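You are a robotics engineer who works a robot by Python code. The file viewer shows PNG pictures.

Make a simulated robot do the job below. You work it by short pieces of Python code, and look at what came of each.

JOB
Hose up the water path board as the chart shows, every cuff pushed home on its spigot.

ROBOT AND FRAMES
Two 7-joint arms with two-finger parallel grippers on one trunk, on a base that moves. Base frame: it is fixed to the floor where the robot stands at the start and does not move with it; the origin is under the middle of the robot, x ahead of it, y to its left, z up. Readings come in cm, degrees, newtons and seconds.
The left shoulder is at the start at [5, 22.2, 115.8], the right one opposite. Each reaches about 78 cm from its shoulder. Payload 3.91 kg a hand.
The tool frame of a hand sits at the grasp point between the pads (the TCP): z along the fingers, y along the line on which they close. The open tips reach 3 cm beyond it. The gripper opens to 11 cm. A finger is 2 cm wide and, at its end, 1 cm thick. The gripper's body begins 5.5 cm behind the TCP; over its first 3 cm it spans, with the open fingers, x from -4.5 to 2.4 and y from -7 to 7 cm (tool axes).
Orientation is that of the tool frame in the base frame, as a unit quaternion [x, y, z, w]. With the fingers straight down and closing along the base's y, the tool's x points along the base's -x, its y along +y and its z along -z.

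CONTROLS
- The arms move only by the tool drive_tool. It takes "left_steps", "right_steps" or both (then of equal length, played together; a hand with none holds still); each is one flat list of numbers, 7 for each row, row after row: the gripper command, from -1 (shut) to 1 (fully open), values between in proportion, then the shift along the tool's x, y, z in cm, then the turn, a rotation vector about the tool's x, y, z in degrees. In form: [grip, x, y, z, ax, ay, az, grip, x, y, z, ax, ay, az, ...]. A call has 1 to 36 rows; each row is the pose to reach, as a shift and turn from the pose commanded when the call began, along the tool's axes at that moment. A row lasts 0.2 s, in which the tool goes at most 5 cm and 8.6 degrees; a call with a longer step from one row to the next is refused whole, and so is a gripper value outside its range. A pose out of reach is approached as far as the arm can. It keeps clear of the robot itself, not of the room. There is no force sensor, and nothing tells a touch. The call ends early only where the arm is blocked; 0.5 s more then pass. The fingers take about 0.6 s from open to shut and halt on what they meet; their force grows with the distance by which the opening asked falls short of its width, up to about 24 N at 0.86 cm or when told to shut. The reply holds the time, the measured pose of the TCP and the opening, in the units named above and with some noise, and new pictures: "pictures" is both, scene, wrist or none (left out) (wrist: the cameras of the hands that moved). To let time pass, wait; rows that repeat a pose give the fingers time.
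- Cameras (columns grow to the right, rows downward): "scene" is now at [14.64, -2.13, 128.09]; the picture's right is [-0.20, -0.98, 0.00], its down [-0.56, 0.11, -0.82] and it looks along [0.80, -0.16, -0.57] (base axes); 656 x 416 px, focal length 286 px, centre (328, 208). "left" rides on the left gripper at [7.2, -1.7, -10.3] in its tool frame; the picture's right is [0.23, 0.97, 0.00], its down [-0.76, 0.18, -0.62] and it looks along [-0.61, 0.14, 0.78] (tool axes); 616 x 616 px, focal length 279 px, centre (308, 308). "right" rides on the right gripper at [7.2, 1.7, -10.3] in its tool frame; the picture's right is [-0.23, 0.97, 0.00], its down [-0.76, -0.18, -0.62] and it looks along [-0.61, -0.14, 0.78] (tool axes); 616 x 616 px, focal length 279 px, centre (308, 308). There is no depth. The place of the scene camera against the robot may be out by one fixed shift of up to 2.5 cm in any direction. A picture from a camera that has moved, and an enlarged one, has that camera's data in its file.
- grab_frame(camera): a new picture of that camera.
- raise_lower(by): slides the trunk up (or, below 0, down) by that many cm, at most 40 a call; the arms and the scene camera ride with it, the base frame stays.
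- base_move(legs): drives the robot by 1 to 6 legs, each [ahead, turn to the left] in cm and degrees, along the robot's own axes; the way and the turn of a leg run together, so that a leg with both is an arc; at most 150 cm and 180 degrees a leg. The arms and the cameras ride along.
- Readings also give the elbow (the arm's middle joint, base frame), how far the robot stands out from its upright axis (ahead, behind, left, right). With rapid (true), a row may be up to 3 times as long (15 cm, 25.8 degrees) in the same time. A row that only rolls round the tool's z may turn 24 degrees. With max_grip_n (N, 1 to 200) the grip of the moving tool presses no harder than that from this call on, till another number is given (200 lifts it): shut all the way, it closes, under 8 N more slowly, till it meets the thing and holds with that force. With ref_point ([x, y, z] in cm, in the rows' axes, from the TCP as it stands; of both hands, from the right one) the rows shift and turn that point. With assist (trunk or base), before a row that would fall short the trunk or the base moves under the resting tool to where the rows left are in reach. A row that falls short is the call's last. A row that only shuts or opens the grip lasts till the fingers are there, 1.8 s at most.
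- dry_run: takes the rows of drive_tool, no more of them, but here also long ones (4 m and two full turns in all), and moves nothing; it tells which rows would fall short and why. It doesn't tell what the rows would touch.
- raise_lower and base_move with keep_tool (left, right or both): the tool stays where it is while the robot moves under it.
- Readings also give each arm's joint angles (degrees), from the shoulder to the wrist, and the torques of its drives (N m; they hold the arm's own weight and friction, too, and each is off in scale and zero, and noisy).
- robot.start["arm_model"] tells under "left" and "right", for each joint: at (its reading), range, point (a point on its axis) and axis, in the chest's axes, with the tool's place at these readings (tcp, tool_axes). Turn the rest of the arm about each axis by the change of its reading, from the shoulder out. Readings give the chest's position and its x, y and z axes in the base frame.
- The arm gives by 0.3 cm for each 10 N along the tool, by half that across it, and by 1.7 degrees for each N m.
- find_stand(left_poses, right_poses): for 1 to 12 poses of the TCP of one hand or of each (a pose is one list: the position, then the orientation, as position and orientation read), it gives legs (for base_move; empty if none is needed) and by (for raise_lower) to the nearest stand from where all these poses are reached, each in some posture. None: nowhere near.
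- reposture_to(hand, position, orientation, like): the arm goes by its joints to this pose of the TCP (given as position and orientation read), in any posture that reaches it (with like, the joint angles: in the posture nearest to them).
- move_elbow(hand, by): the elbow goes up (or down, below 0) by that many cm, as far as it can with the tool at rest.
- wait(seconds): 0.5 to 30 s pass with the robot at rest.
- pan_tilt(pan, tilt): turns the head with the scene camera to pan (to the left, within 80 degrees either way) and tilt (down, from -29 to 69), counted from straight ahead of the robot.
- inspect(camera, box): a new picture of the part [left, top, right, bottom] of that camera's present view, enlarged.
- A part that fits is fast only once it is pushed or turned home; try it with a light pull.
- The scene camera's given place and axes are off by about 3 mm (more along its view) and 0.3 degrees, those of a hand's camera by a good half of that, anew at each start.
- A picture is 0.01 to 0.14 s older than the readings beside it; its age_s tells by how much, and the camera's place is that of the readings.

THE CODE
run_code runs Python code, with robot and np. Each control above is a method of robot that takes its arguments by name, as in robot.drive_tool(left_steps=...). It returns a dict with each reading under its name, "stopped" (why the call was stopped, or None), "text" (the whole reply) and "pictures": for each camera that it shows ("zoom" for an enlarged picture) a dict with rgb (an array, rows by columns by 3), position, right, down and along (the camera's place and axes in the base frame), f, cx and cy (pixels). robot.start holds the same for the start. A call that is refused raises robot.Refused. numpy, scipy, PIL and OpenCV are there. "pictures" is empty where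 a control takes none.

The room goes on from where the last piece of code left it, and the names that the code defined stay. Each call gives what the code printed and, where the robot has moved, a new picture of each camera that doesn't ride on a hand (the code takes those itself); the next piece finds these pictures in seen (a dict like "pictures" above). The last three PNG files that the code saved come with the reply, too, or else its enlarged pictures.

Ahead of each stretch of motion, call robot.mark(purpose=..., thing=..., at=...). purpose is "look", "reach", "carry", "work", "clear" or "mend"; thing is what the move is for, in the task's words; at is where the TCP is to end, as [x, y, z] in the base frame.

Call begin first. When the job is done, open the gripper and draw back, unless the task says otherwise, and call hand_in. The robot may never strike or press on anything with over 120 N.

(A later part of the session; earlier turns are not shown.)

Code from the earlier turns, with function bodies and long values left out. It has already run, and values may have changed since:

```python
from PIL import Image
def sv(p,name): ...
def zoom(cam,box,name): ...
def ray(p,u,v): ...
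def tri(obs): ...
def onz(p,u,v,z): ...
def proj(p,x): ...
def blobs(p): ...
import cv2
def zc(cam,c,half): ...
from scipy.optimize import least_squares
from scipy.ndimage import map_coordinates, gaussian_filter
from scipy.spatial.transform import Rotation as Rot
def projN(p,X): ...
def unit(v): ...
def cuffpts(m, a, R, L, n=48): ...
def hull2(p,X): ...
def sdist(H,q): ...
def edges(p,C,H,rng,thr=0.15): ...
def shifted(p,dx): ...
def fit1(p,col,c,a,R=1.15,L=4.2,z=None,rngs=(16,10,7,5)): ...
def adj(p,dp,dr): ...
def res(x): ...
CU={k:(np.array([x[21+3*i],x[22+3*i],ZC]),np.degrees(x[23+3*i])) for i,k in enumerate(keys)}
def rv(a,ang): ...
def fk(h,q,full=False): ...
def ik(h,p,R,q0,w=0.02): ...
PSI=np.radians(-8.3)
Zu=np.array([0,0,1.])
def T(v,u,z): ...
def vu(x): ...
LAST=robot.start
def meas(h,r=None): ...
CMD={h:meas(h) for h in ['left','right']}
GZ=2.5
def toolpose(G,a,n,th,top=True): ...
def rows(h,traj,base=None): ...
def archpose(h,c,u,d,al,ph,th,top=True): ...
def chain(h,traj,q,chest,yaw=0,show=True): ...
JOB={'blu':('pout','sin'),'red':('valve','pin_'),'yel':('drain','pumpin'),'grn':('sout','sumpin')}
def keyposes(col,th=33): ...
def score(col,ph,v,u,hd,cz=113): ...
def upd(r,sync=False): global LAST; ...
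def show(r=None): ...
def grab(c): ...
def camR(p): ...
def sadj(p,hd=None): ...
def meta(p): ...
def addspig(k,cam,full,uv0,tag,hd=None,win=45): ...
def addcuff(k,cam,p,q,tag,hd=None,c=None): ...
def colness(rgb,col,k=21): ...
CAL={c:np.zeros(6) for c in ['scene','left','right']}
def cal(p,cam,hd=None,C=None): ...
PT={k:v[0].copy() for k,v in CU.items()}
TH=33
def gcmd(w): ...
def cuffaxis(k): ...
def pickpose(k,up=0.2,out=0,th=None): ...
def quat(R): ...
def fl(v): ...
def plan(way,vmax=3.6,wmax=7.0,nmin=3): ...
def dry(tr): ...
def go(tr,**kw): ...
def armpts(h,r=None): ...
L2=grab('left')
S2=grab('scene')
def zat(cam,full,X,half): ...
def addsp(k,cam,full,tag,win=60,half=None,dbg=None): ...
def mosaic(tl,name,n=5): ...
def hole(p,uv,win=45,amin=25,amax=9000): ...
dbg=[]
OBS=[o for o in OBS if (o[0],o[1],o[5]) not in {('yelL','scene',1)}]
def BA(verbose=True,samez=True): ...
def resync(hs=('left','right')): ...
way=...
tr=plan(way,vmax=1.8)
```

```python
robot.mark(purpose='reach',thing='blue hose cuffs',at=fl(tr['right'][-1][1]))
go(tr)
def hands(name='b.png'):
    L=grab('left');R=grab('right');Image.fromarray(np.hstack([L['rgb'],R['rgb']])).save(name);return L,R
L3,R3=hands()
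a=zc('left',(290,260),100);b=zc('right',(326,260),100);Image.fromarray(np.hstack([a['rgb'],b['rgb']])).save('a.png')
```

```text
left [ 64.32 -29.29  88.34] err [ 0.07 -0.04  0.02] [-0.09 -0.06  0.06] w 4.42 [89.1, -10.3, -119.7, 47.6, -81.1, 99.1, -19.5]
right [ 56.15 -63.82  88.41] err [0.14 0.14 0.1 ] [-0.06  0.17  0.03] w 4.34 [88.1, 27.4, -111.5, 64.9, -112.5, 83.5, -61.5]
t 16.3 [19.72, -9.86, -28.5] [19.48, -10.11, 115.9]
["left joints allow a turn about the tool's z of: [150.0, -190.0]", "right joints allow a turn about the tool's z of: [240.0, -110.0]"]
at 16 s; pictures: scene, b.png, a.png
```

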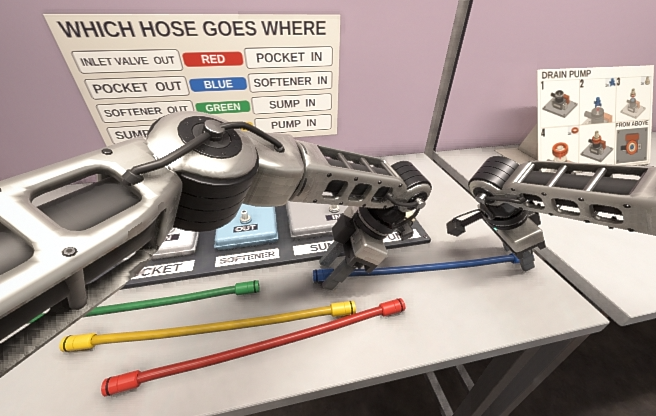

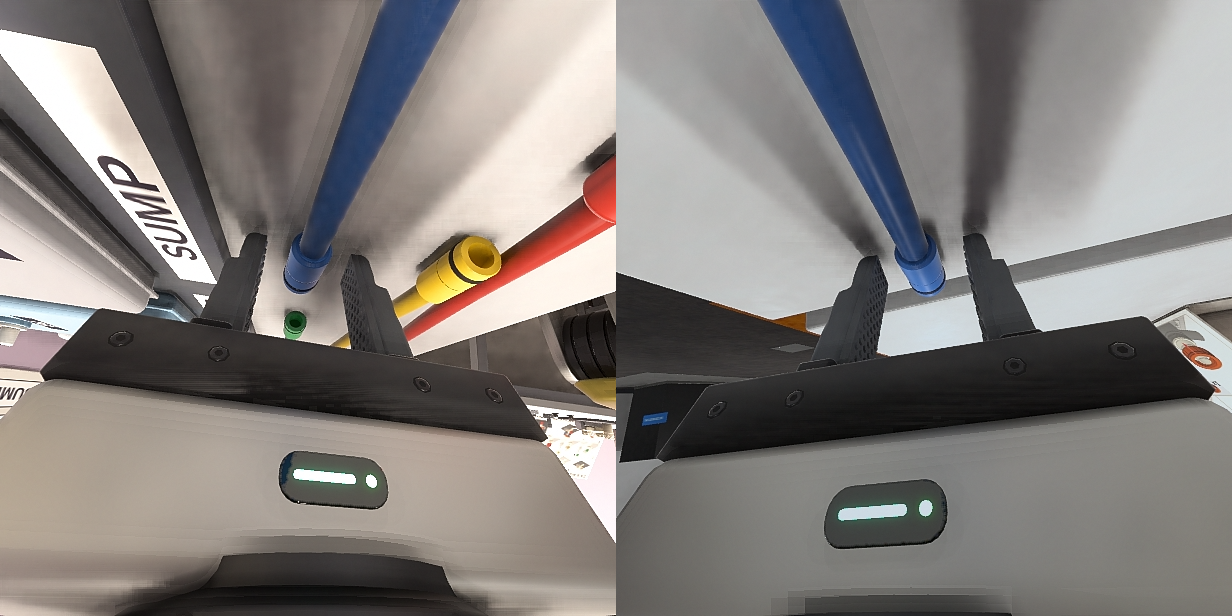

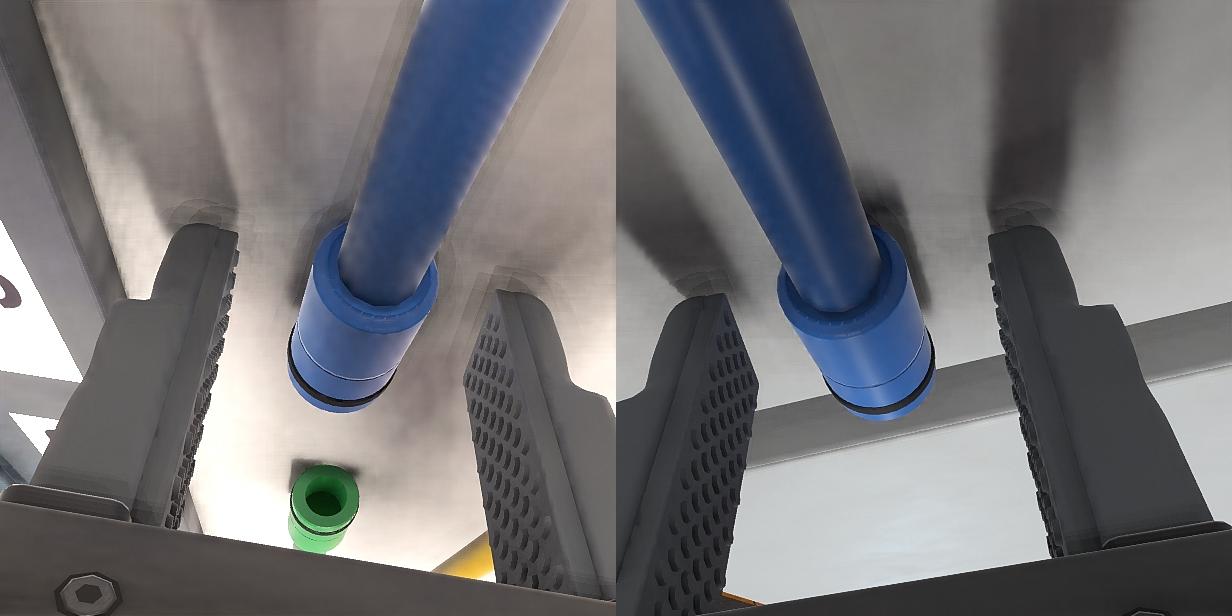

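```python
def totool(p,h):
    tp,tR=meas(h);q=dict(p);q['position']=tR.T@(p['position']-tp)
    for k in ['right','down','along']: q[k]=tR.T@p[k]
    return q
def ony(p,u,v,y):
    o,d=ray(p,u,v);return o+d*(y-o[1])/d[1]
for h,p,pts_,y in [('left',a,[(502,291),(465,378)],2.21),('right',b,[(106,293),(142,378)],-2.17)]:
    for nm,pp in [('raw',p),('cal',cal(p,h))]:
        q=totool(pp,h);print(h,nm,q['position'],[ony(q,*uv,y) for uv in pts_])
    k='bluL' if h=='left' else 'bluR'
    x,E,f=fit1(cal(p,h),'blu',PT[k],cuffaxis(k),1.02,3.98);print(x,len(E),np.median(abs(f)))
    tp,tR=meas(h);print('cuff centre in tool',tR.T@(PT[k]-tp),'low corner z',(tp+tR@[1,0,3])[2])
```

```text
left raw [  7.27  -1.77 -10.49] [array([0.92, 2.21, 2.93]), array([-1.13,  2.21,  3.22])]
left cal [  7.37  -1.74 -10.75] [array([1.1 , 2.21, 2.46]), array([-0.91,  2.21,  2.73])]
[ 64.8  -27.37  -1.81   1.05   3.98] 90 0.08970335447689615
cuff centre in tool [-0.31  0.08  2.98] low corner z 85.2783982587465
right raw [  7.04   2.02 -10.29] [array([ 0.56, -2.17,  3.43]), array([-1.45, -2.17,  3.67])]
right cal [  6.97   1.9  -10.15] [array([ 0.66, -2.17,  3.22]), array([-1.3 , -2.17,  3.46])]
[ 55.66 -66.09   1.34   1.06   4.08] 89 0.4183027997718334
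cuff centre in tool [-0.38 -0.1   3.13] low corner z 85.35069388395682
at 16 s; pictures: none, as the robot has not moved
```

```python
robot.mark(purpose='reach',thing='blue hose cuffs',at=fl(CMD['right'][0]-Zu*0.15))
tr={h:[(gcmd(2.6),CMD[h][0]-Zu*0.15,CMD[h][1]),(-1,CMD[h][0]-Zu*0.15,CMD[h][1]),(-1,CMD[h][0]-Zu*0.15,CMD[h][1])] for h in ['left','right']}
go(tr)
a=zc('left',(300,260),100);b=zc('right',(316,260),100);Image.fromarray(np.hstack([a['rgb'],b['rgb']])).save('a.png')
MOUNT={}
for h,s in [('left',1),('right',-1)]:
    al=unit([-0.6068,0.1407*s,0.7823]);rt=unit([0.2279*s,0.9737,0]);rt=unit(rt-al*(rt@al));MOUNT[h]=(np.array([7.2,-1.7*s,-10.3]),np.stack([rt,np.cross(al,rt),al],1))
def tcpcam(p,h):
    R=camR(p)@MOUNT[h][1].T;R=Rot.from_matrix(R).as_matrix();return p['position']-R@MOUNT[h][0],R
for h,p in [('left',a),('right',b)]:
    t,R=tcpcam(p,h);print(h,t,t-meas(h)[0],t-CMD[h][0],np.degrees(Rot.from_matrix(R@CMD[h][1].T).as_rotvec()))
for h,p in [('left',L3),('right',R3)]: print(tcpcam(p,h)[0])
```

```text
left [ 64.41 -29.13  88.14] err [ 0.16  0.12 -0.03] [-0.09 -0.06  0.06] w 1.96 [89.0, -10.2, -119.8, 47.7, -81.2, 98.9, -19.4]
right [ 56.17 -63.87  88.31] err [0.16 0.09 0.15] [-0.1  -0.18 -0.04] w 1.98 [88.1, 27.7, -111.6, 65.5, -112.9, 83.2, -60.8]
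t 17.2 [19.72, -9.86, -28.5] [19.47, -10.09, 115.91]
["left joints allow a turn about the tool's z of: [150.0, -190.0]", "right joints allow a turn about the tool's z of: [240.0, -110.0]"]
left [ 64.25 -29.2   88.27] [-0.16 -0.07  0.13] [-0.    0.05  0.09] [ 0.01 -0.09  0.14]
right [ 56.17 -63.94  88.26] [ 0.   -0.07 -0.05] [0.16 0.01 0.1 ] [-0.32 -0.11 -0.05]
[ 64.31 -29.45  88.49]
[ 56.41 -64.03  88.5 ]
at 17 s; pictures: scene, a.png
```

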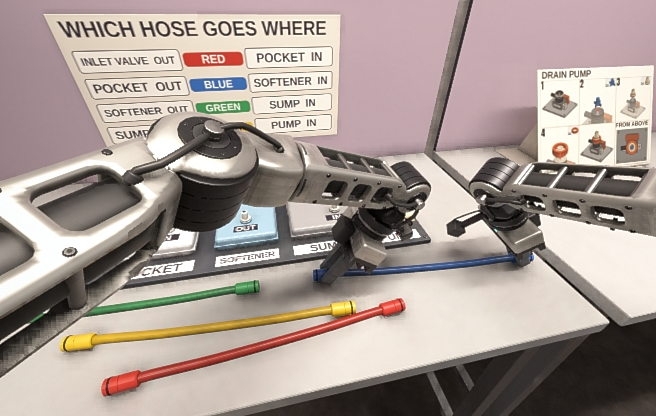

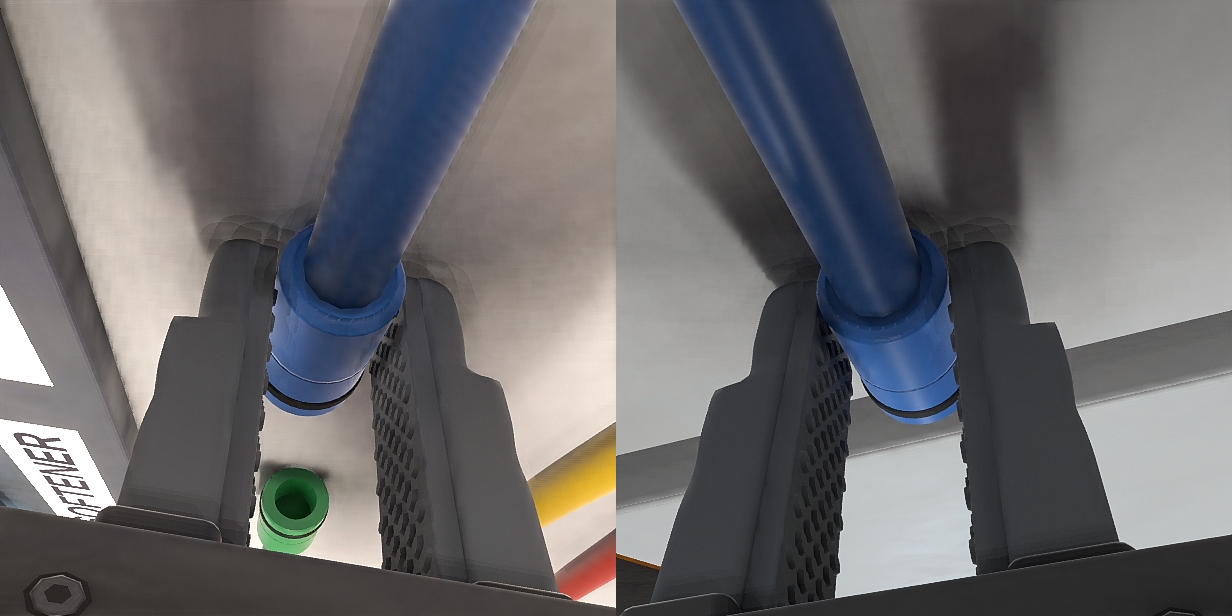

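```python
REF={'left':a,'right':b}
HS=['left','right']
def Gof(h,pose=None):
    p,R=pose or CMD[h];return p+R[:,2]*GZ
def archway(cend,yawend,dend,PH=75,g=-1):
    c0=(Gof('left')+Gof('right'))/2;d=Gof('right')-Gof('left');d0=np.linalg.norm(d);y0=np.arctan2(d[1],d[0]);y1=np.radians(yawend);L=d0-3+0.03
    way={h:[] for h in HS}
    for al,f,fz,fp in [(10,0,.13,0.0),(25,0.08,.38,.12),(45,.3,.72,.38),(68,.65,.95,.72),(90,1,1,1)]:
        a_=np.radians(al);dd=L*np.sin(a_)/a_+3*np.cos(a_);dd+=(dend-L*2/np.pi)*(al/90)**3
        c=c0+(cend-c0)*[f,f,fz];y=y0+(y1-y0)*f;u=np.array([np.cos(y),np.sin(y),0])
        for h in HS: way[h].append((g,*archpose(h,c,u,dd,al,PH*fp,TH)))
    return way
def rob2w(x,y,z,r=None):
    X,Y,H=(r or LAST)['robot x, y, heading'];return np.array([X,Y,0])+rv(Zu,np.radians(H))@[x,y,z]
way=archway(rob2w(62,1,99),-28.5-93,21.0)
tr=plan(way,vmax=3,wmax=6.5);print(len(tr['left']),dry(tr))
ch=np.array(LAST['chest position'])
for h in HS: chain(h,way[h],np.array(LAST[h+'_joint angles']),ch,-28.5)
```

```text
23 every row is in reach
left [  91.    0. -111.   62.  -84.   95.  -14.] 0.0 elb [ 60.  -9. 116.] wr [ 63. -36. 108.]
left [  96.   14. -106.   82.  -91.   83.   -4.] 0.0 elb [ 63.  -2. 119.] wr [ 63. -30. 112.]
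left [  95.   30.  -98.   99. -109.   72.   11.] 0.0 elb [ 64.   6. 118.] wr [ 63. -23. 115.]
left [  86.   40.  -90.  104. -132.   59.   33.] 0.0 elb [ 64.  11. 114.] wr [ 65. -18. 113.]
left [  75.   41.  -80.   99. -144.   50.   54.] 0.0 elb [ 63.  12. 110.] wr [ 68. -17. 111.]
right [  88.   32. -105.   65. -107.   83.  -69.] 0.0 elb [ 30. -57. 115.] wr [ 58. -57. 108.]
right [ 89.  40. -97.  70. -98.  78. -67.] 0.0 elb [ 26. -59. 115.] wr [ 55. -60. 112.]
right [ 85.  50. -84.  84. -96.  66. -47.] 0.0 elb [ 21. -61. 114.] wr [ 50. -60. 115.]
right [  78.   51.  -80.  100. -120.   51.    7.] 0.0 elb [ 20. -61. 112.] wr [ 48. -53. 113.]
right [  83.   36.  -91.  101. -149.   57.   72.] 0.0 elb [ 28. -58. 113.] wr [ 52. -42. 111.]
at 17 s; pictures: scene
```

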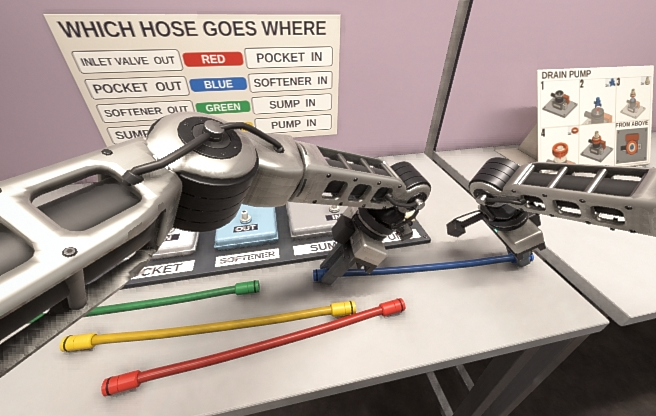

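```python
robot.mark(purpose='carry',thing='blue hose',at=fl(tr['right'][-1][1]))
go({h:tr[h][:10] for h in HS})
a=zc('left',(300,260),100);b=zc('right',(316,260),100);Image.fromarray(np.hstack([a['rgb'],b['rgb']])).save('a.png')
```

```text
left [ 68.8  -27.31  97.62] err [-0.14  0.25  0.1 ] [-0.08  0.16  0.15] w 1.96 [106.0, 27.3, -112.2, 99.0, -101.0, 62.5, 13.6]
right [ 58.14 -60.17  97.48] err [ 0.24  0.2  -0.04] [-0.3  -0.2   0.21] w 1.98 [88.9, 49.9, -90.6, 83.5, -93.3, 64.3, -48.1]
t 19.8 [19.72, -9.86, -28.5] [19.49, -10.12, 115.91]
["left joints allow a turn about the tool's z of: [180.0, -160.0]", "right joints allow a turn about the tool's z of: [220.0, -120.0]"]
at 20 s; pictures: scene, a.png
```

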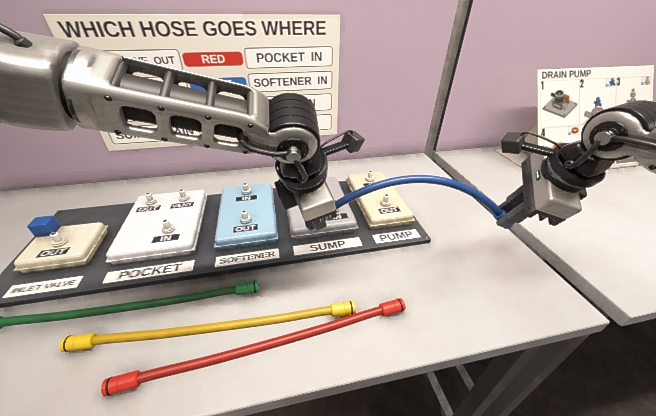

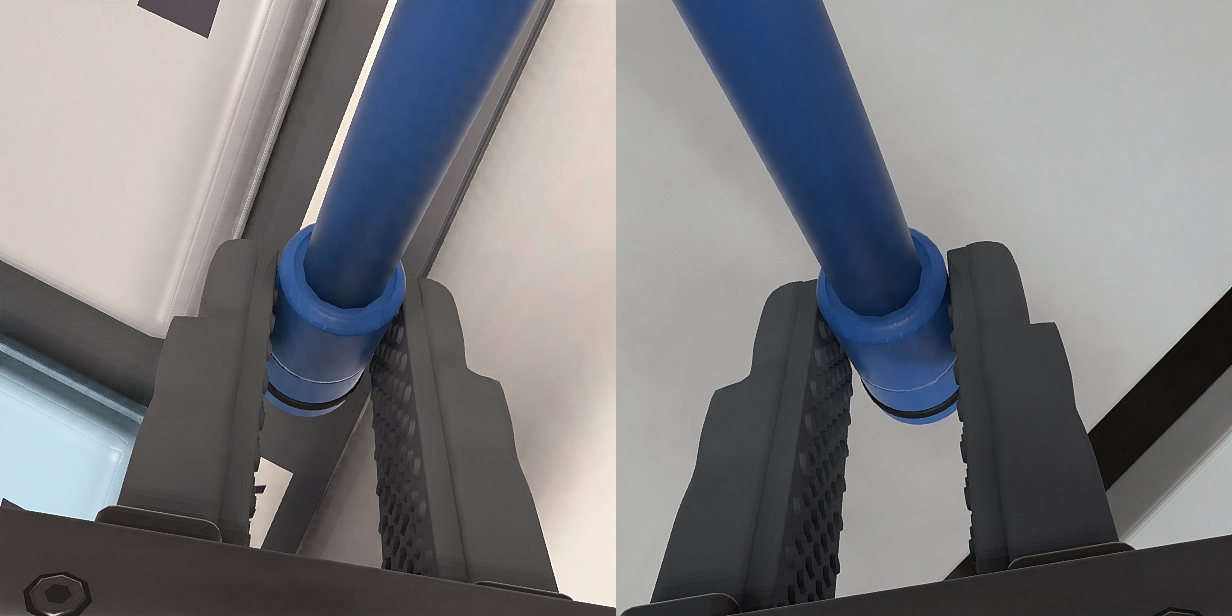

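```python
go({h:tr[h][10:] for h in HS})
def turn(deg,ahead=0):
    r=upd(robot.base_move(legs=[[ahead,deg]]),True);show();return r
robot.mark(purpose='carry',thing='blue hose',at=fl(PT['sin']+Zu*8))
turn(25.5)
L4,R4=hands()
a=zc('left',(300,260),100);b=zc('right',(316,260),100);Image.fromarray(np.hstack([a['rgb'],b['rgb']])).save('a.png')
```

```text
left [ 78.81 -27.97 100.32] err [ 0.08  0.12 -0.04] [ 0.03 -0.15  0.21] w 1.96 [92.0, 40.9, -101.8, 99.0, -142.7, 42.9, 68.0]
right [ 67.37 -46.83 100.07] err [ 0.18  0.09 -0.29] [-0.33 -0.07 -0.03] w 1.98 [75.0, 35.4, -80.3, 100.9, -151.3, 61.2, 64.3]
t 22.9 [19.72, -9.86, -28.5] [19.53, -10.02, 115.61]
["left joints allow a turn about the tool's z of: [290.0, -170.0]", "right joints allow a turn about the tool's z of: [140.0, -290.0]"]
left [ 80.89  -1.72 100.34] err [0. 0. 0.] [0. 0. 0.] w 1.96 [92.2, 40.8, -101.8, 98.8, -141.7, 43.1, 67.5]
right [ 78.35 -23.59 100.08] err [0. 0. 0.] [0. 0. 0.] w 1.98 [75.0, 35.4, -80.2, 100.8, -151.2, 61.1, 64.1]
t 24.8 [19.67, -10.17, -3.7] [19.5, -9.98, 115.61]
at 25 s; pictures: scene, b.png, a.png
```

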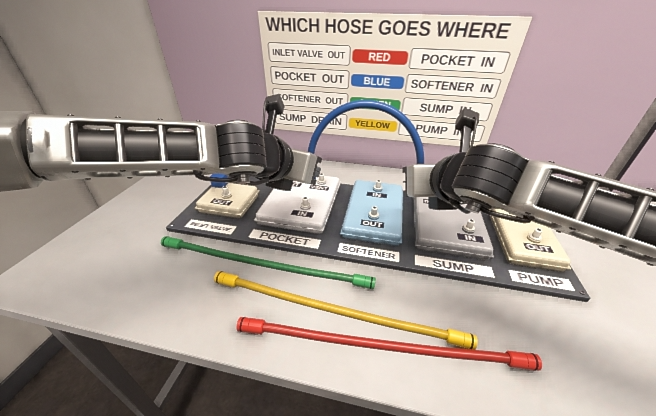

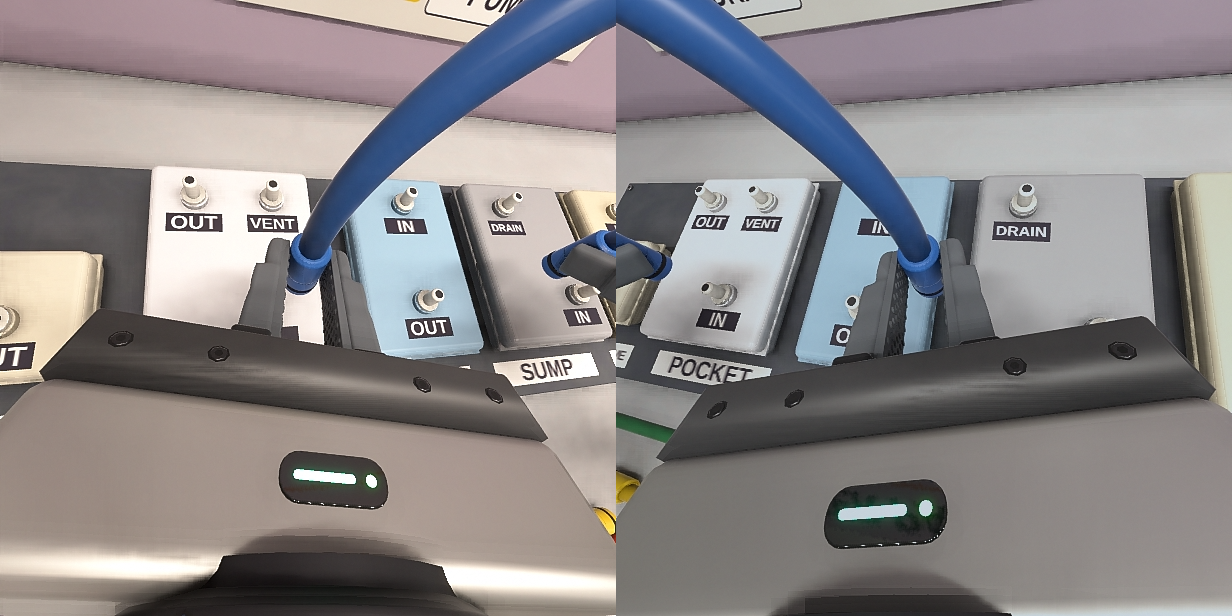

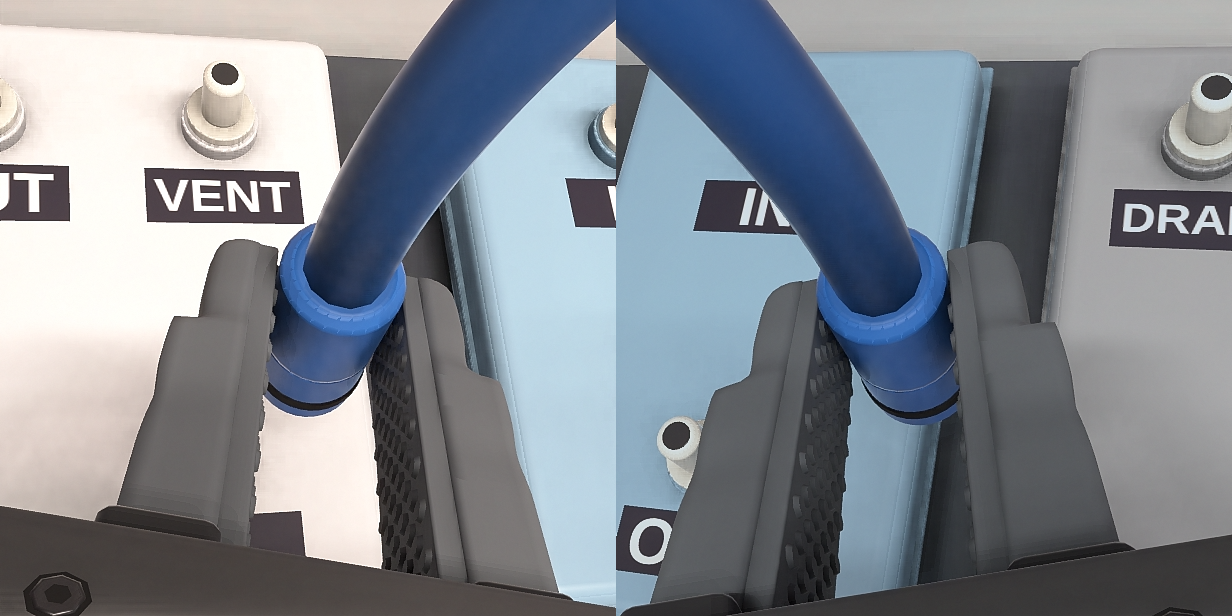

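```python
S4=grab('scene')
SPN=['valve','pin_','pout','vent','sin','sout','drain','sumpin','pumpin']
dbg=[]
for cam,full in [('left',L4),('right',R4),('scene',S4)]:
    for k in SPN: addsp(k,cam,full,4,win=50,dbg=dbg)
mosaic(dbg,'a.png',7)
import types
src_noise=[.03,.03,.03,.06,.06,.06]
BA.__code__=BA.__code__.replace(co_consts=tuple((c.replace(co_consts=tuple((.09,.09,.09,.1,.1,.1) if cc==(.03,.03,.03,.06,.06,.06) else cc for cc in c.co_consts)) if isinstance(c,types.CodeType) else c) for c in BA.__code__.co_consts))
BA(SPN)
```

```text
pin_ left none
pout left [ 0.06 -0.02] r 0.42
vent left [ 0.03 -0.03] r 0.4
sin left [-0.   -0.02] r 0.39
sout left [-0.03 -0.07] r 0.4
drain left [-0.04 -0.05] r 0.4
sumpin left none
pin_ right [ 0.01 -0.27] r 0.41
pout right [-0.   -0.18] r 0.4
vent right [-0.04 -0.2 ] r 0.4
sin right none
sout right [-0.12 -0.3 ] r 0.39
drain right [-0.24 -0.25] r 0.41
sumpin right none
valve scene [ 0.47 -0.03] r 0.39
pin_ scene [ 0.46 -0.03] r 0.39
pout scene none
vent scene [ 0.46 -0.02] r 0.39
sin scene [ 0.45 -0.01] r 0.38
sout scene [ 0.44 -0.02] r 0.38
drain scene none
sumpin scene [ 0.41 -0.02] r 0.41
pumpin scene none
{'scene': array([ 0.42,  1.22, -0.8 , -0.27,  0.29, -0.46]), 'left': array([ 0.03,  0.1 , -0.24, -0.08,  0.09, -0.06]), 'right': array([ 0.02,  0.06,  0.09, -0.02, -0.03,  0.02]), 'shift': array([-0.06,  0.09, -0.47])} zc,zs [86.01 91.76] [0.09 0.09]
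drain [ 90.33 -30.42  91.76] [93.78 17.07 91.76] [0.09 0.06 0.09] 5
pin_ [83.42 -1.18 91.76] [ 82.72 -10.88  91.76] [0.09 0.07 0.09] 5
pout [95.16  3.2  91.76] [ 93.7  -16.9   91.76] [0.12 0.08 0.09] 5
pumpin [ 87.8  -48.27  91.76] [93.85 35.09 91.76] [0.16 0.12 0.09] 2
sin [ 92.18 -17.57  91.76] [93.75  4.08 91.76] [0.1  0.06 0.09] 4
sout [ 81.29 -16.    91.76] [82.75  4.1  91.76] [0.08 0.06 0.09] 6
sumpin [ 78.6  -34.81  91.76] [82.8  23.1  91.76] [0.09 0.06 0.09] 4
valve [86.12 17.62 91.76] [ 82.67 -29.87  91.76] [0.15 0.11 0.09] 3
vent [94.16 -3.72 91.76] [93.72 -9.91 91.76] [0.11 0.07 0.09] 6
med 0.16393248572993085 []
at 25 s; pictures: a.png
```

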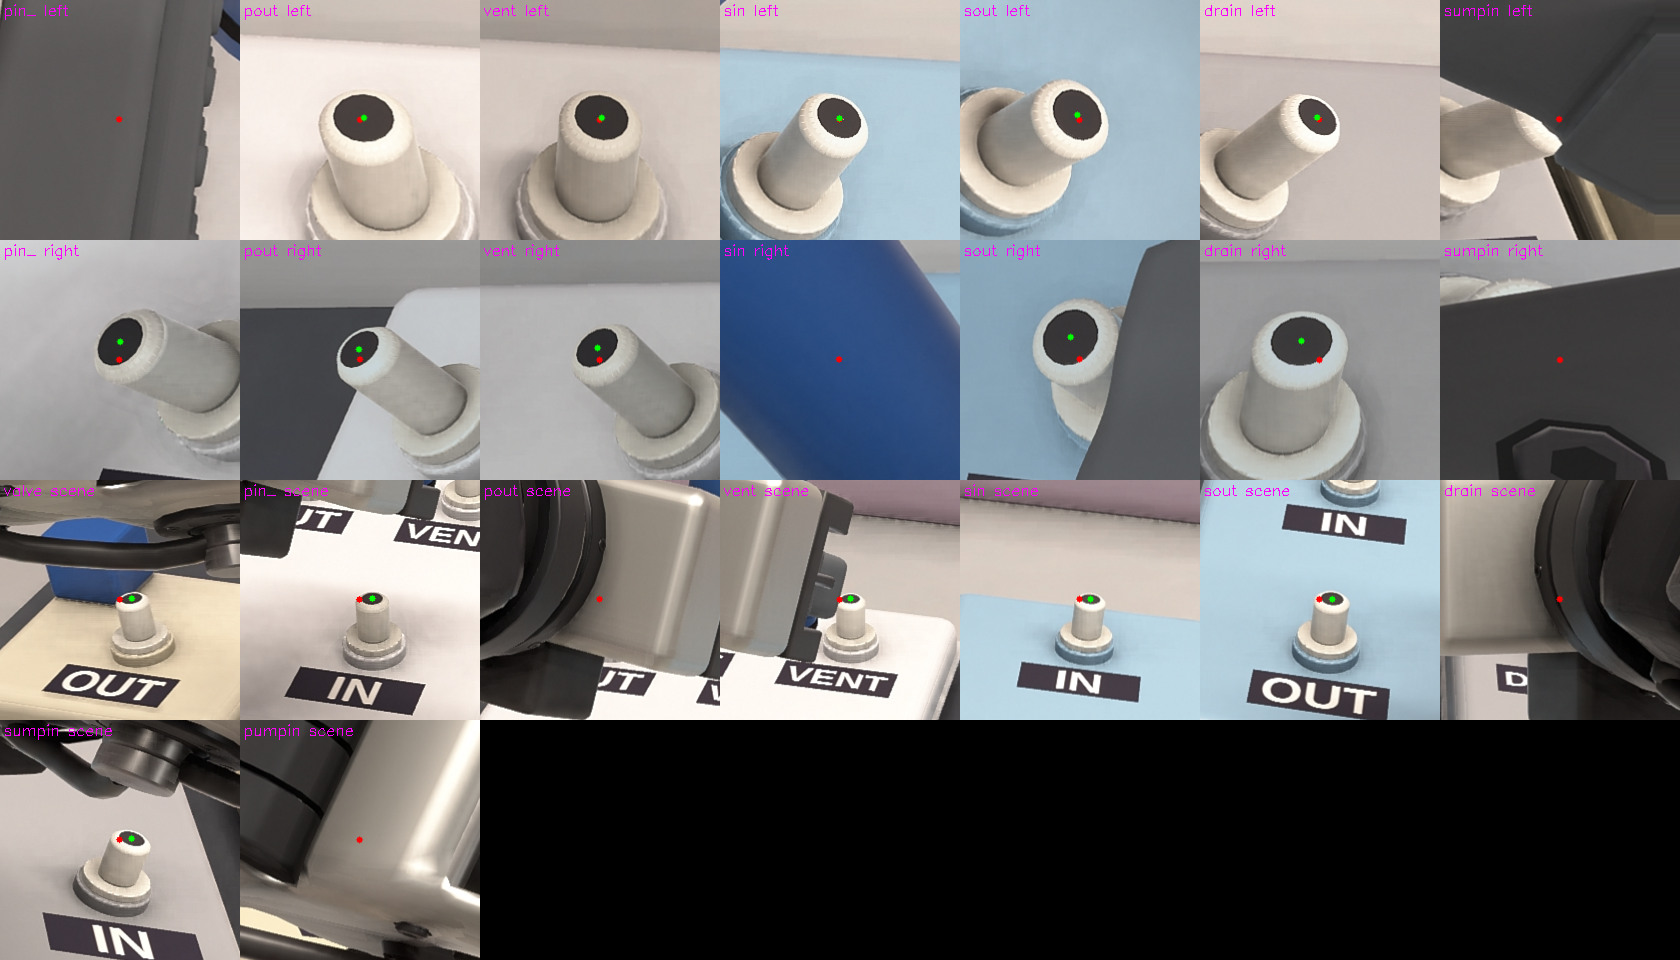

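```python
def pnp(cam,full,obs,sp=0.12,sr=0.12):
    q0=cal(full,cam)
    def f(x):
        r=[]
        for k,m,uv in obs:
            q=adj(cal(m,cam),x[:3],x[3:]);r+=list((proj(q,PT[k])-uv)/m['f']/np.radians(0.05))
        return np.r_[r,x[:3]/sp,x[3:]/sr]
    s=least_squares(f,np.zeros(6),loss='soft_l1',f_scale=2);return s.x,s.fun[:-6]
def loc(cam,full,tag):
    obs=[(o[0],o[2],o[3]) for o in OBS if o[1]==cam and o[5]==tag and o[0] in SPN]
    x,r=pnp(cam,full,obs);print(cam,'n',len(obs),x,'res',np.abs(r).max().round(1) if len(r) else None);return x
def circ(c,a,r,n=60):
    e1=unit(np.cross(a,[0.31,0.17,0.93] if abs(a[2])<0.7 else [1,0,0]));e2=np.cross(a,e1);t=np.linspace(0,2*np.pi,n)
    return c+r*(np.outer(np.cos(t),e1)+np.outer(np.sin(t),e2))
def drawc(im,q,c,a,r,col):
    P=projN(q,circ(c,a,r))-0.5;cv2.polylines(im,[np.round(P*16).astype(np.int32)],False,col,1,cv2.LINE_AA,4)
def drawcuff(im,q,m,a,col=(255,255,0)):
    for s,r in [(0,1.0),(0.45,1.04),(0.75,1.04),(1.7,1.02),(3.8,1.02)]: drawc(im,q,m+a*s,a,r,col)
def drawsp(im,q,X,col=(255,0,0)):
    for dz,r in [(0,0.4),(-0.2,0.62),(-1.7,0.62),(-1.7,1.1),(-2.0,1.1),(-2.5,1.25)]: drawc(im,q,X+Zu*dz,Zu,r,col)
PN={'left':loc('left',L4,4),'right':loc('right',R4,4)}
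def W(p,cam): return adj(cal(p,cam),PN[cam][:3],PN[cam][3:])
AX=np.array([np.cos(np.radians(TH)),0,-np.sin(np.radians(TH))])
def truetool(full,h): return tcpcam(W(full,h),h)
def rawtool(full,h): return tcpcam(adj(full,PN[h][:3],PN[h][3:]),h)
FULL={'left':L4,'right':R4}
ims=[]
for h,o in [('left','right'),('right','left')]:
    t,R=rawtool(FULL[h],h);ax=R@AX;m=t+R@np.array([0,0,GZ+0.1])-ax*2.5;print(h,m,ax)
    for cam in [h,o]:
        p=zc(cam,proj(W(FULL[cam],cam),m+ax*2),55);im=p['rgb'].copy();drawcuff(im,W(p,cam),m,ax);ims.append(im)
for k,cam in [('sout','left'),('drain','left')]:
    p=zc(cam,proj(W(FULL[cam],cam),PT[k]-Zu),51);im=p['rgb'].copy();drawsp(im,W(p,cam),PT[k]);ims.append(im)
mosaic(ims,'a.png',3)
```

```text
left n 5 [ 0.02  0.01  0.04 -0.01 -0.02  0.03] res 0.2
right n 5 [-0.11 -0.07  0.01 -0.    0.04 -0.04] res 0.1
left [82.79 -2.58 96.63] [ 0. -0.  1.]
right [ 80.63 -23.3   96.23] [-0.  0.  1.]
at 25 s; pictures: a.png
```

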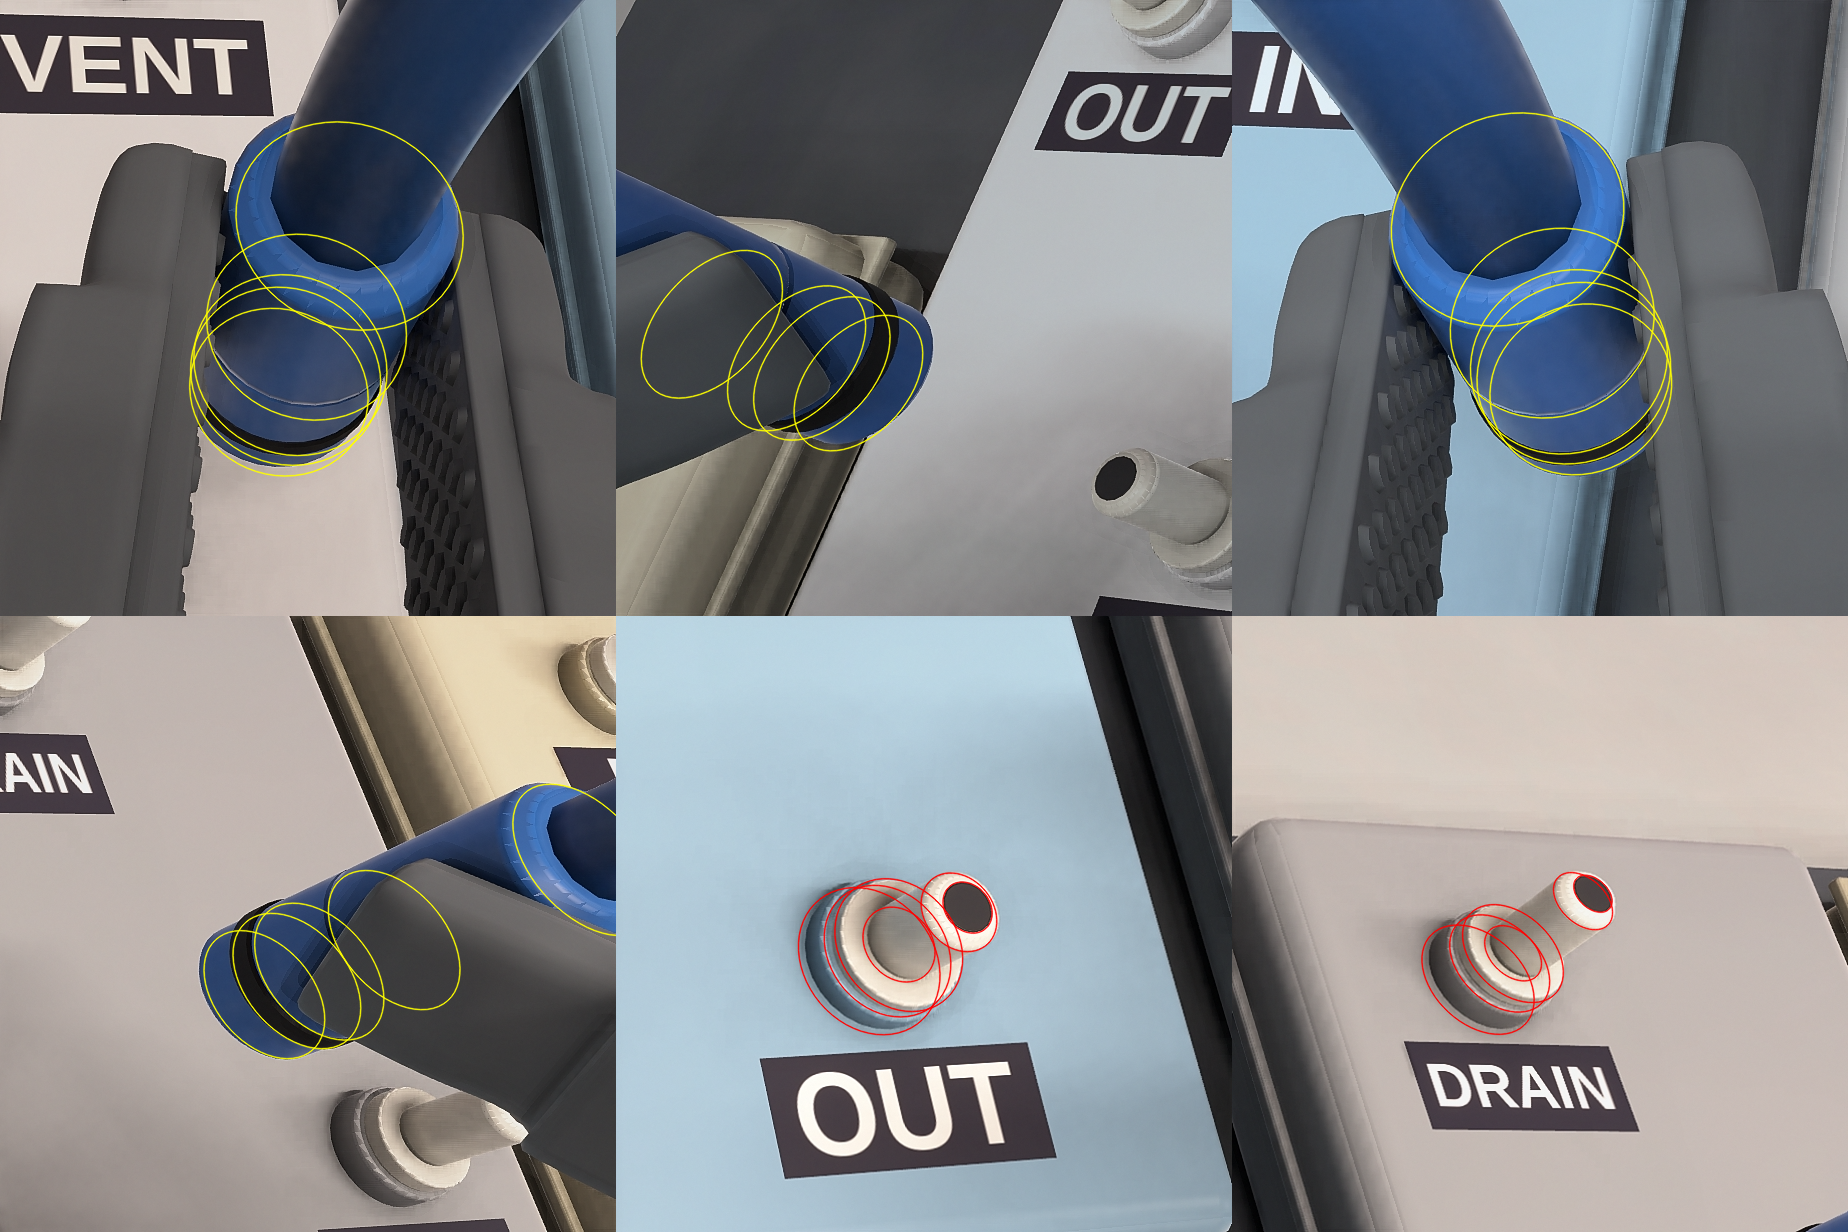

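```python
def occluded(o,X,tools,margin=0.12):
    # ray from o to X (N,3) against finger boxes
    occ=np.zeros(len(X),bool)
    for t,R in tools:
        ol=R.T@(o-t);D=(X-o)@R
        for s in (-1,1):
            for lo,hi in [((-1,1.0,-5.5),(1,2.0,3.0)),((-1,1.0,-5.5),(1,2.5,1.0))]:
                lo=np.array(lo,float);hi=np.array(hi,float)
                if s<0: lo[1],hi[1]=-hi[1],-lo[1]
                lo=lo-margin;hi=hi+margin
                t1=(lo-ol)/D;t2=(hi-ol)/D;tn=np.minimum(t1,t2).max(1);tf=np.maximum(t1,t2).min(1)
                occ|=(tn<tf)&(tn<1.25)&(tf>0)
    return occ
def cuffobs(q,col,m,ax,tools,rng):
    C=colness(q['rgb'],col,25);G=gaussian_filter(q['rgb'].astype(float).max(2),1.0)
    H=hull2(q,cuffpts(m,ax,1.01,4.0));E=edges(q,C,H,rng)
    if len(E):
        dist=np.linalg.norm(m+ax*2-q['position']);X=np.array([q['position']+ray(q,*e)[1]*dist for e in E]);E=E[~occluded(q['position'],X,tools)]
    P=circ(m+ax*0.6,ax,1.03,90);N=(P-(m+ax*0.6))/1.03;D=q['position']-P;D/=np.linalg.norm(D,axis=1)[:,None]
    vis=((N*D).sum(1)>0.12)&~occluded(q['position'],P,tools,0.1);RP=[]
    for X in P[vis]:
        a_=proj(q,X);t=proj(q,X+np.cross(ax,X-m)*0.05)-a_;n=unit([t[1],-t[0]]);ts=np.arange(-rng,rng+.1,.5);Q=a_+np.outer(ts,n)
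        if Q.min()<2 or Q.max()>613: continue
        v=map_coordinates(G,[Q[:,1]-.5,Q[:,0]-.5],order=1);lo=v.min();hi=min(v[:6].max(),v[-6:].max())
        if hi<lo*1.5+8: continue
        d=v<(lo+hi)/2;j=v.argmin();i0=j;i1=j
        while i0>0 and d[i0-1]: i0-=1
        while i1<len(v)-1 and d[i1+1]: i1+=1
        RP.append((Q[i0]+Q[i1])/2)
    return np.array(E).reshape(-1,2),np.array(RP).reshape(-1,2)
def fitcuff(qs,col,m0,ax0,tools,sa=2.0,sp=0.3):
    e1=unit(np.cross(ax0,[1,0,0]));e2=np.cross(ax0,e1)
    def mdl(x):
        ax=unit(ax0+np.radians(x[3])*e1+np.radians(x[4])*e2);return m0+ax0*2.5+x[:3]-ax*2.5,ax
    x=np.zeros(5)
    for rng in (28,20,18):
        m,ax=mdl(x);O=[cuffobs(q,col,m,ax,tools,rng) for q in qs]
        def f(x):
            m,ax=mdl(x);r=[]
            for q,(E,RP) in zip(qs,O):
                if len(E): r+=list(sdist(hull2(q,cuffpts(m,ax,1.01,4.0)),E)/2)
                if len(RP): r+=list(sdist(hull2(q,circ(m+ax*0.6,ax,1.03,61)[:-1]),RP)/2)
            return np.r_[r,x[:3]/sp,x[3:]/sa]
        s=least_squares(f,x,loss='cauchy',f_scale=0.8);x=s.x
    return (*mdl(x),O,np.median(np.abs(s.fun))*2)
INH={}
def meascuffs(col,name='a.png',hs=HS,cams=HS):
    tools=[rawtool(FULL[h],h) for h in HS];ims=[];out={}
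    for h in hs:
        t,R=rawtool(FULL[h],h);ml,al=INH.get(h,(np.array([0,0,GZ+0.15])-AX*2.5,AX));m=t+R@ml;ax=R@al
        qs=[]
        for cam in cams:
            uv=proj(W(FULL[cam],cam),m+ax*2)
            if 0<uv[0]<630 and 0<uv[1]<616: qs.append(W(zc(cam,uv,60),cam))
        m1,ax1,O,e=fitcuff(qs,col,m,ax,tools);out[h]=(m1,ax1);INH[h]=(R.T@(m1-t),R.T@ax1)
        print(h,'mouth',m1,'moved',m1-m,'tilt deg',np.degrees(ax1[:2]),'intool',INH[h],[(len(E),len(RP)) for E,RP in O],'res',round(e,2))
        for q,(E,RP) in zip(qs,O):
            im=q['rgb'].copy();drawcuff(im,q,m1,ax1)
            for e_ in E: cv2.circle(im,(int(e_[0]),int(e_[1])),2,(0,255,0),-1)
            for e_ in RP: cv2.circle(im,(int(e_[0]),int(e_[1])),2,(255,0,255),-1)
            ims.append(im)
    mosaic(ims,name,2);return out
MC=meascuffs('blu')
```

```text
left mouth [82.92 -2.58 96.56] moved [ 0.09  0.02 -0.04] tilt deg [ 1.66 -0.29] intool (array([-2.09, -0.05,  4.1 ]), array([ 0.85, -0.01, -0.52])) [(30, 20), (54, 39)] res 0.73
right mouth [ 80.62 -23.29  96.19] moved [-0.05  0.   -0.01] tilt deg [1.16 0.14] intool (array([-2.13, -0.01,  3.98]), array([ 0.85,  0.  , -0.53])) [(54, 40), (17, 20)] res 1.03
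at 25 s; pictures: a.png
```

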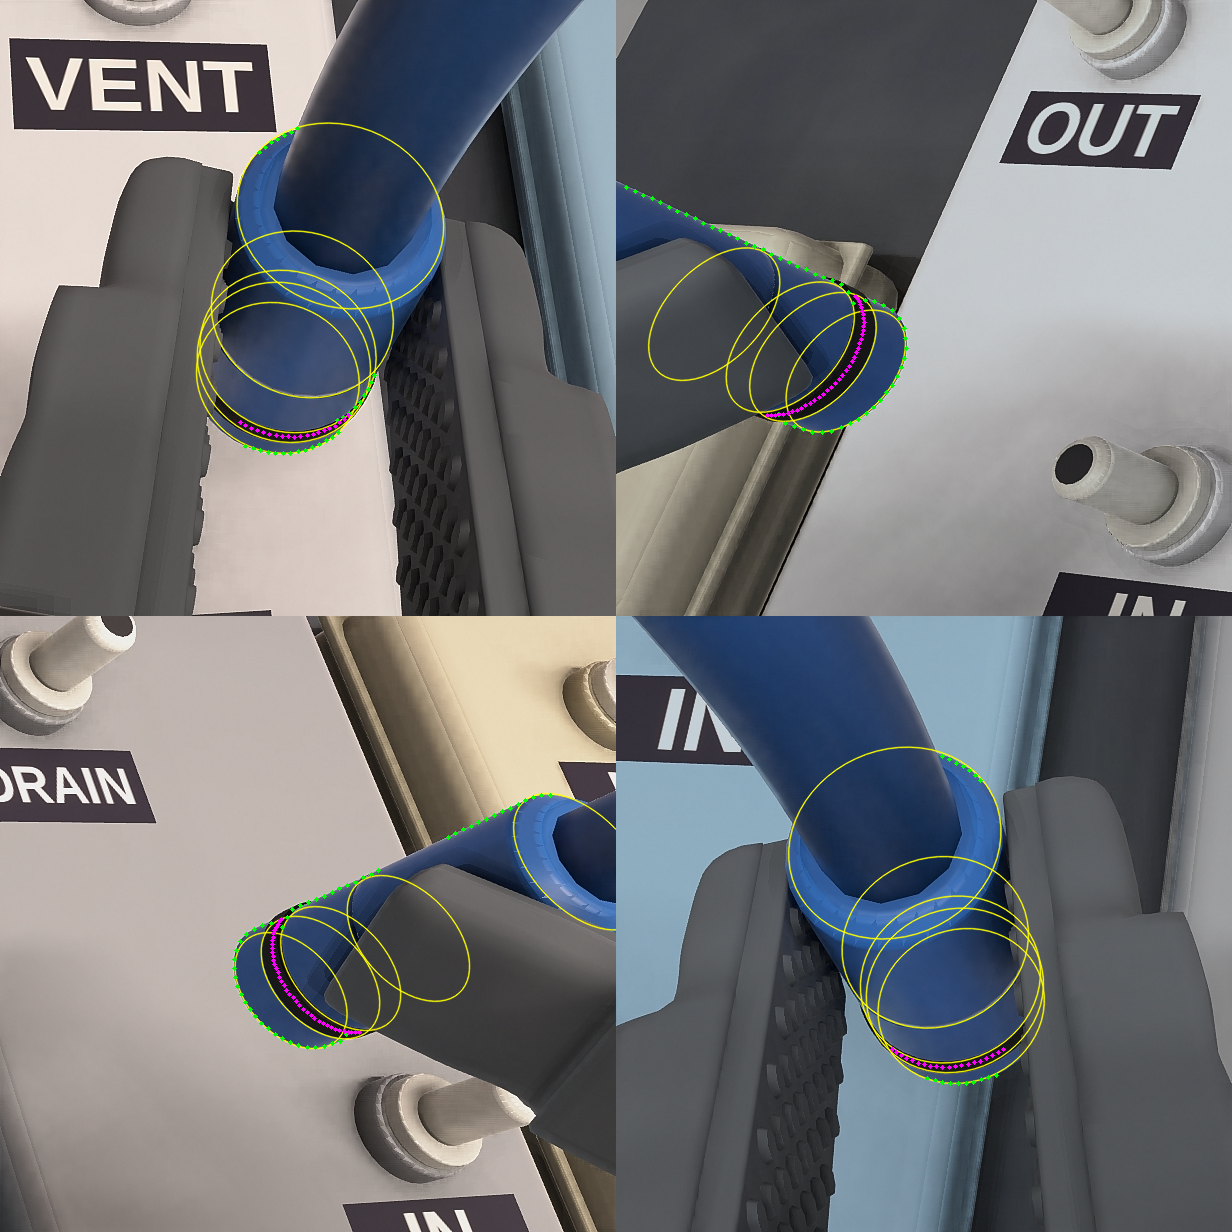

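```python
def retarget(h,m,ax,target,yaw=0,tilt=True):
    w=np.cross(ax,Zu);D=rv(Zu,np.radians(yaw))@(Rot.from_rotvec(w).as_matrix() if tilt else np.eye(3))
    p,R=CMD[h];return target+D@(p-m),D@R
def cuffyaw(h):
    z=CMD[h][1][:,2];return np.degrees(np.arctan2(z[1],z[0]))
col='blu';TG=dict(zip(HS,JOB[col]))
way={}
for h,s in [('left',-1),('right',1)]:
    dy=np.degrees(PSI)+15*s-cuffyaw(h);m,ax=MC[h];t=PT[TG[h]]+Zu*1.0
    mid=m+(t-m)*[.7,.7,.35]
    way[h]=[(-1,*retarget(h,m,ax,mid,dy*.7)),(-1,*retarget(h,m,ax,t,dy))];print(h,dy,t-m)
tr=plan(way,vmax=2.5);txt=dry(tr);print(len(tr['left']),txt)
def relook(tag,name='c.png'):
    dbg=[]
    for h in HS:
        FULL[h]=grab(h)
        for k in SPN: addsp_q(k,h,FULL[h],tag)
        PN[h]=loc(h,FULL[h],tag)
    Image.fromarray(np.hstack([FULL[h]['rgb'] for h in HS])).save(name)
import io,contextlib
USED=set()
def addsp_q(k,h,full,tag):
    if k in USED: return
    with contextlib.redirect_stdout(io.StringIO()): addsp(k,h,full,tag,win=50)
if txt.startswith('every'):
    robot.mark(purpose='carry',thing='blue hose',at=fl(tr['right'][-1][1]))
    go(tr);relook(5);MC=meascuffs(col)
    for h in HS: print(h,MC[h][0]-PT[TG[h]])
```

```text
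left -1.5160337452457213 [12.24  5.78 -3.8 ]
right -1.3133134406833733 [11.56  5.72 -3.43]
8 every row is in reach
left [92.9   4.18 96.62] err [-0.15  0.04  0.14] [ 0.14  0.16 -0.16] w 1.96 [91.1, 29.6, -112.7, 59.2, -104.2, 15.1, 29.8]
right [ 89.85 -17.75  96.59] err [ 0.03  0.08 -0.02] [-0.09  0.03 -0.28] w 1.98 [75.5, 10.2, -81.5, 57.6, -151.1, 44.9, 56.9]
t 26.9 [19.67, -10.17, -3.7] [19.5, -9.99, 115.66]
["left joints allow a turn about the tool's z of: [290.0, -200.0]", "right joints allow a turn about the tool's z of: [130.0, -270.0]"]
left n 1 [-0.   -0.18  0.11 -0.06 -0.01 -0.01] res 0.2
right n 2 [ 0.    0.05 -0.03  0.03 -0.   -0.02] res 0.1
left mouth [95.04  3.29 92.86] moved [-0.01  0.02  0.  ] tilt deg [ 0.15 -0.37] intool (array([-2.1 , -0.06,  4.08]), array([ 0.85, -0.  , -0.52])) [(29, 20), (53, 38)] res 0.66
right mouth [ 92.31 -17.56  92.68] moved [ 0.    0.   -0.01] tilt deg [-0.58 -0.4 ] intool (array([-2.14, -0.01,  3.98]), array([ 0.85,  0.01, -0.53])) [(50, 34), (24, 20)] res 0.53
left [-0.12  0.09  1.1 ]
right [0.13 0.01 0.91]
at 27 s; pictures: scene, c.png, a.png
```

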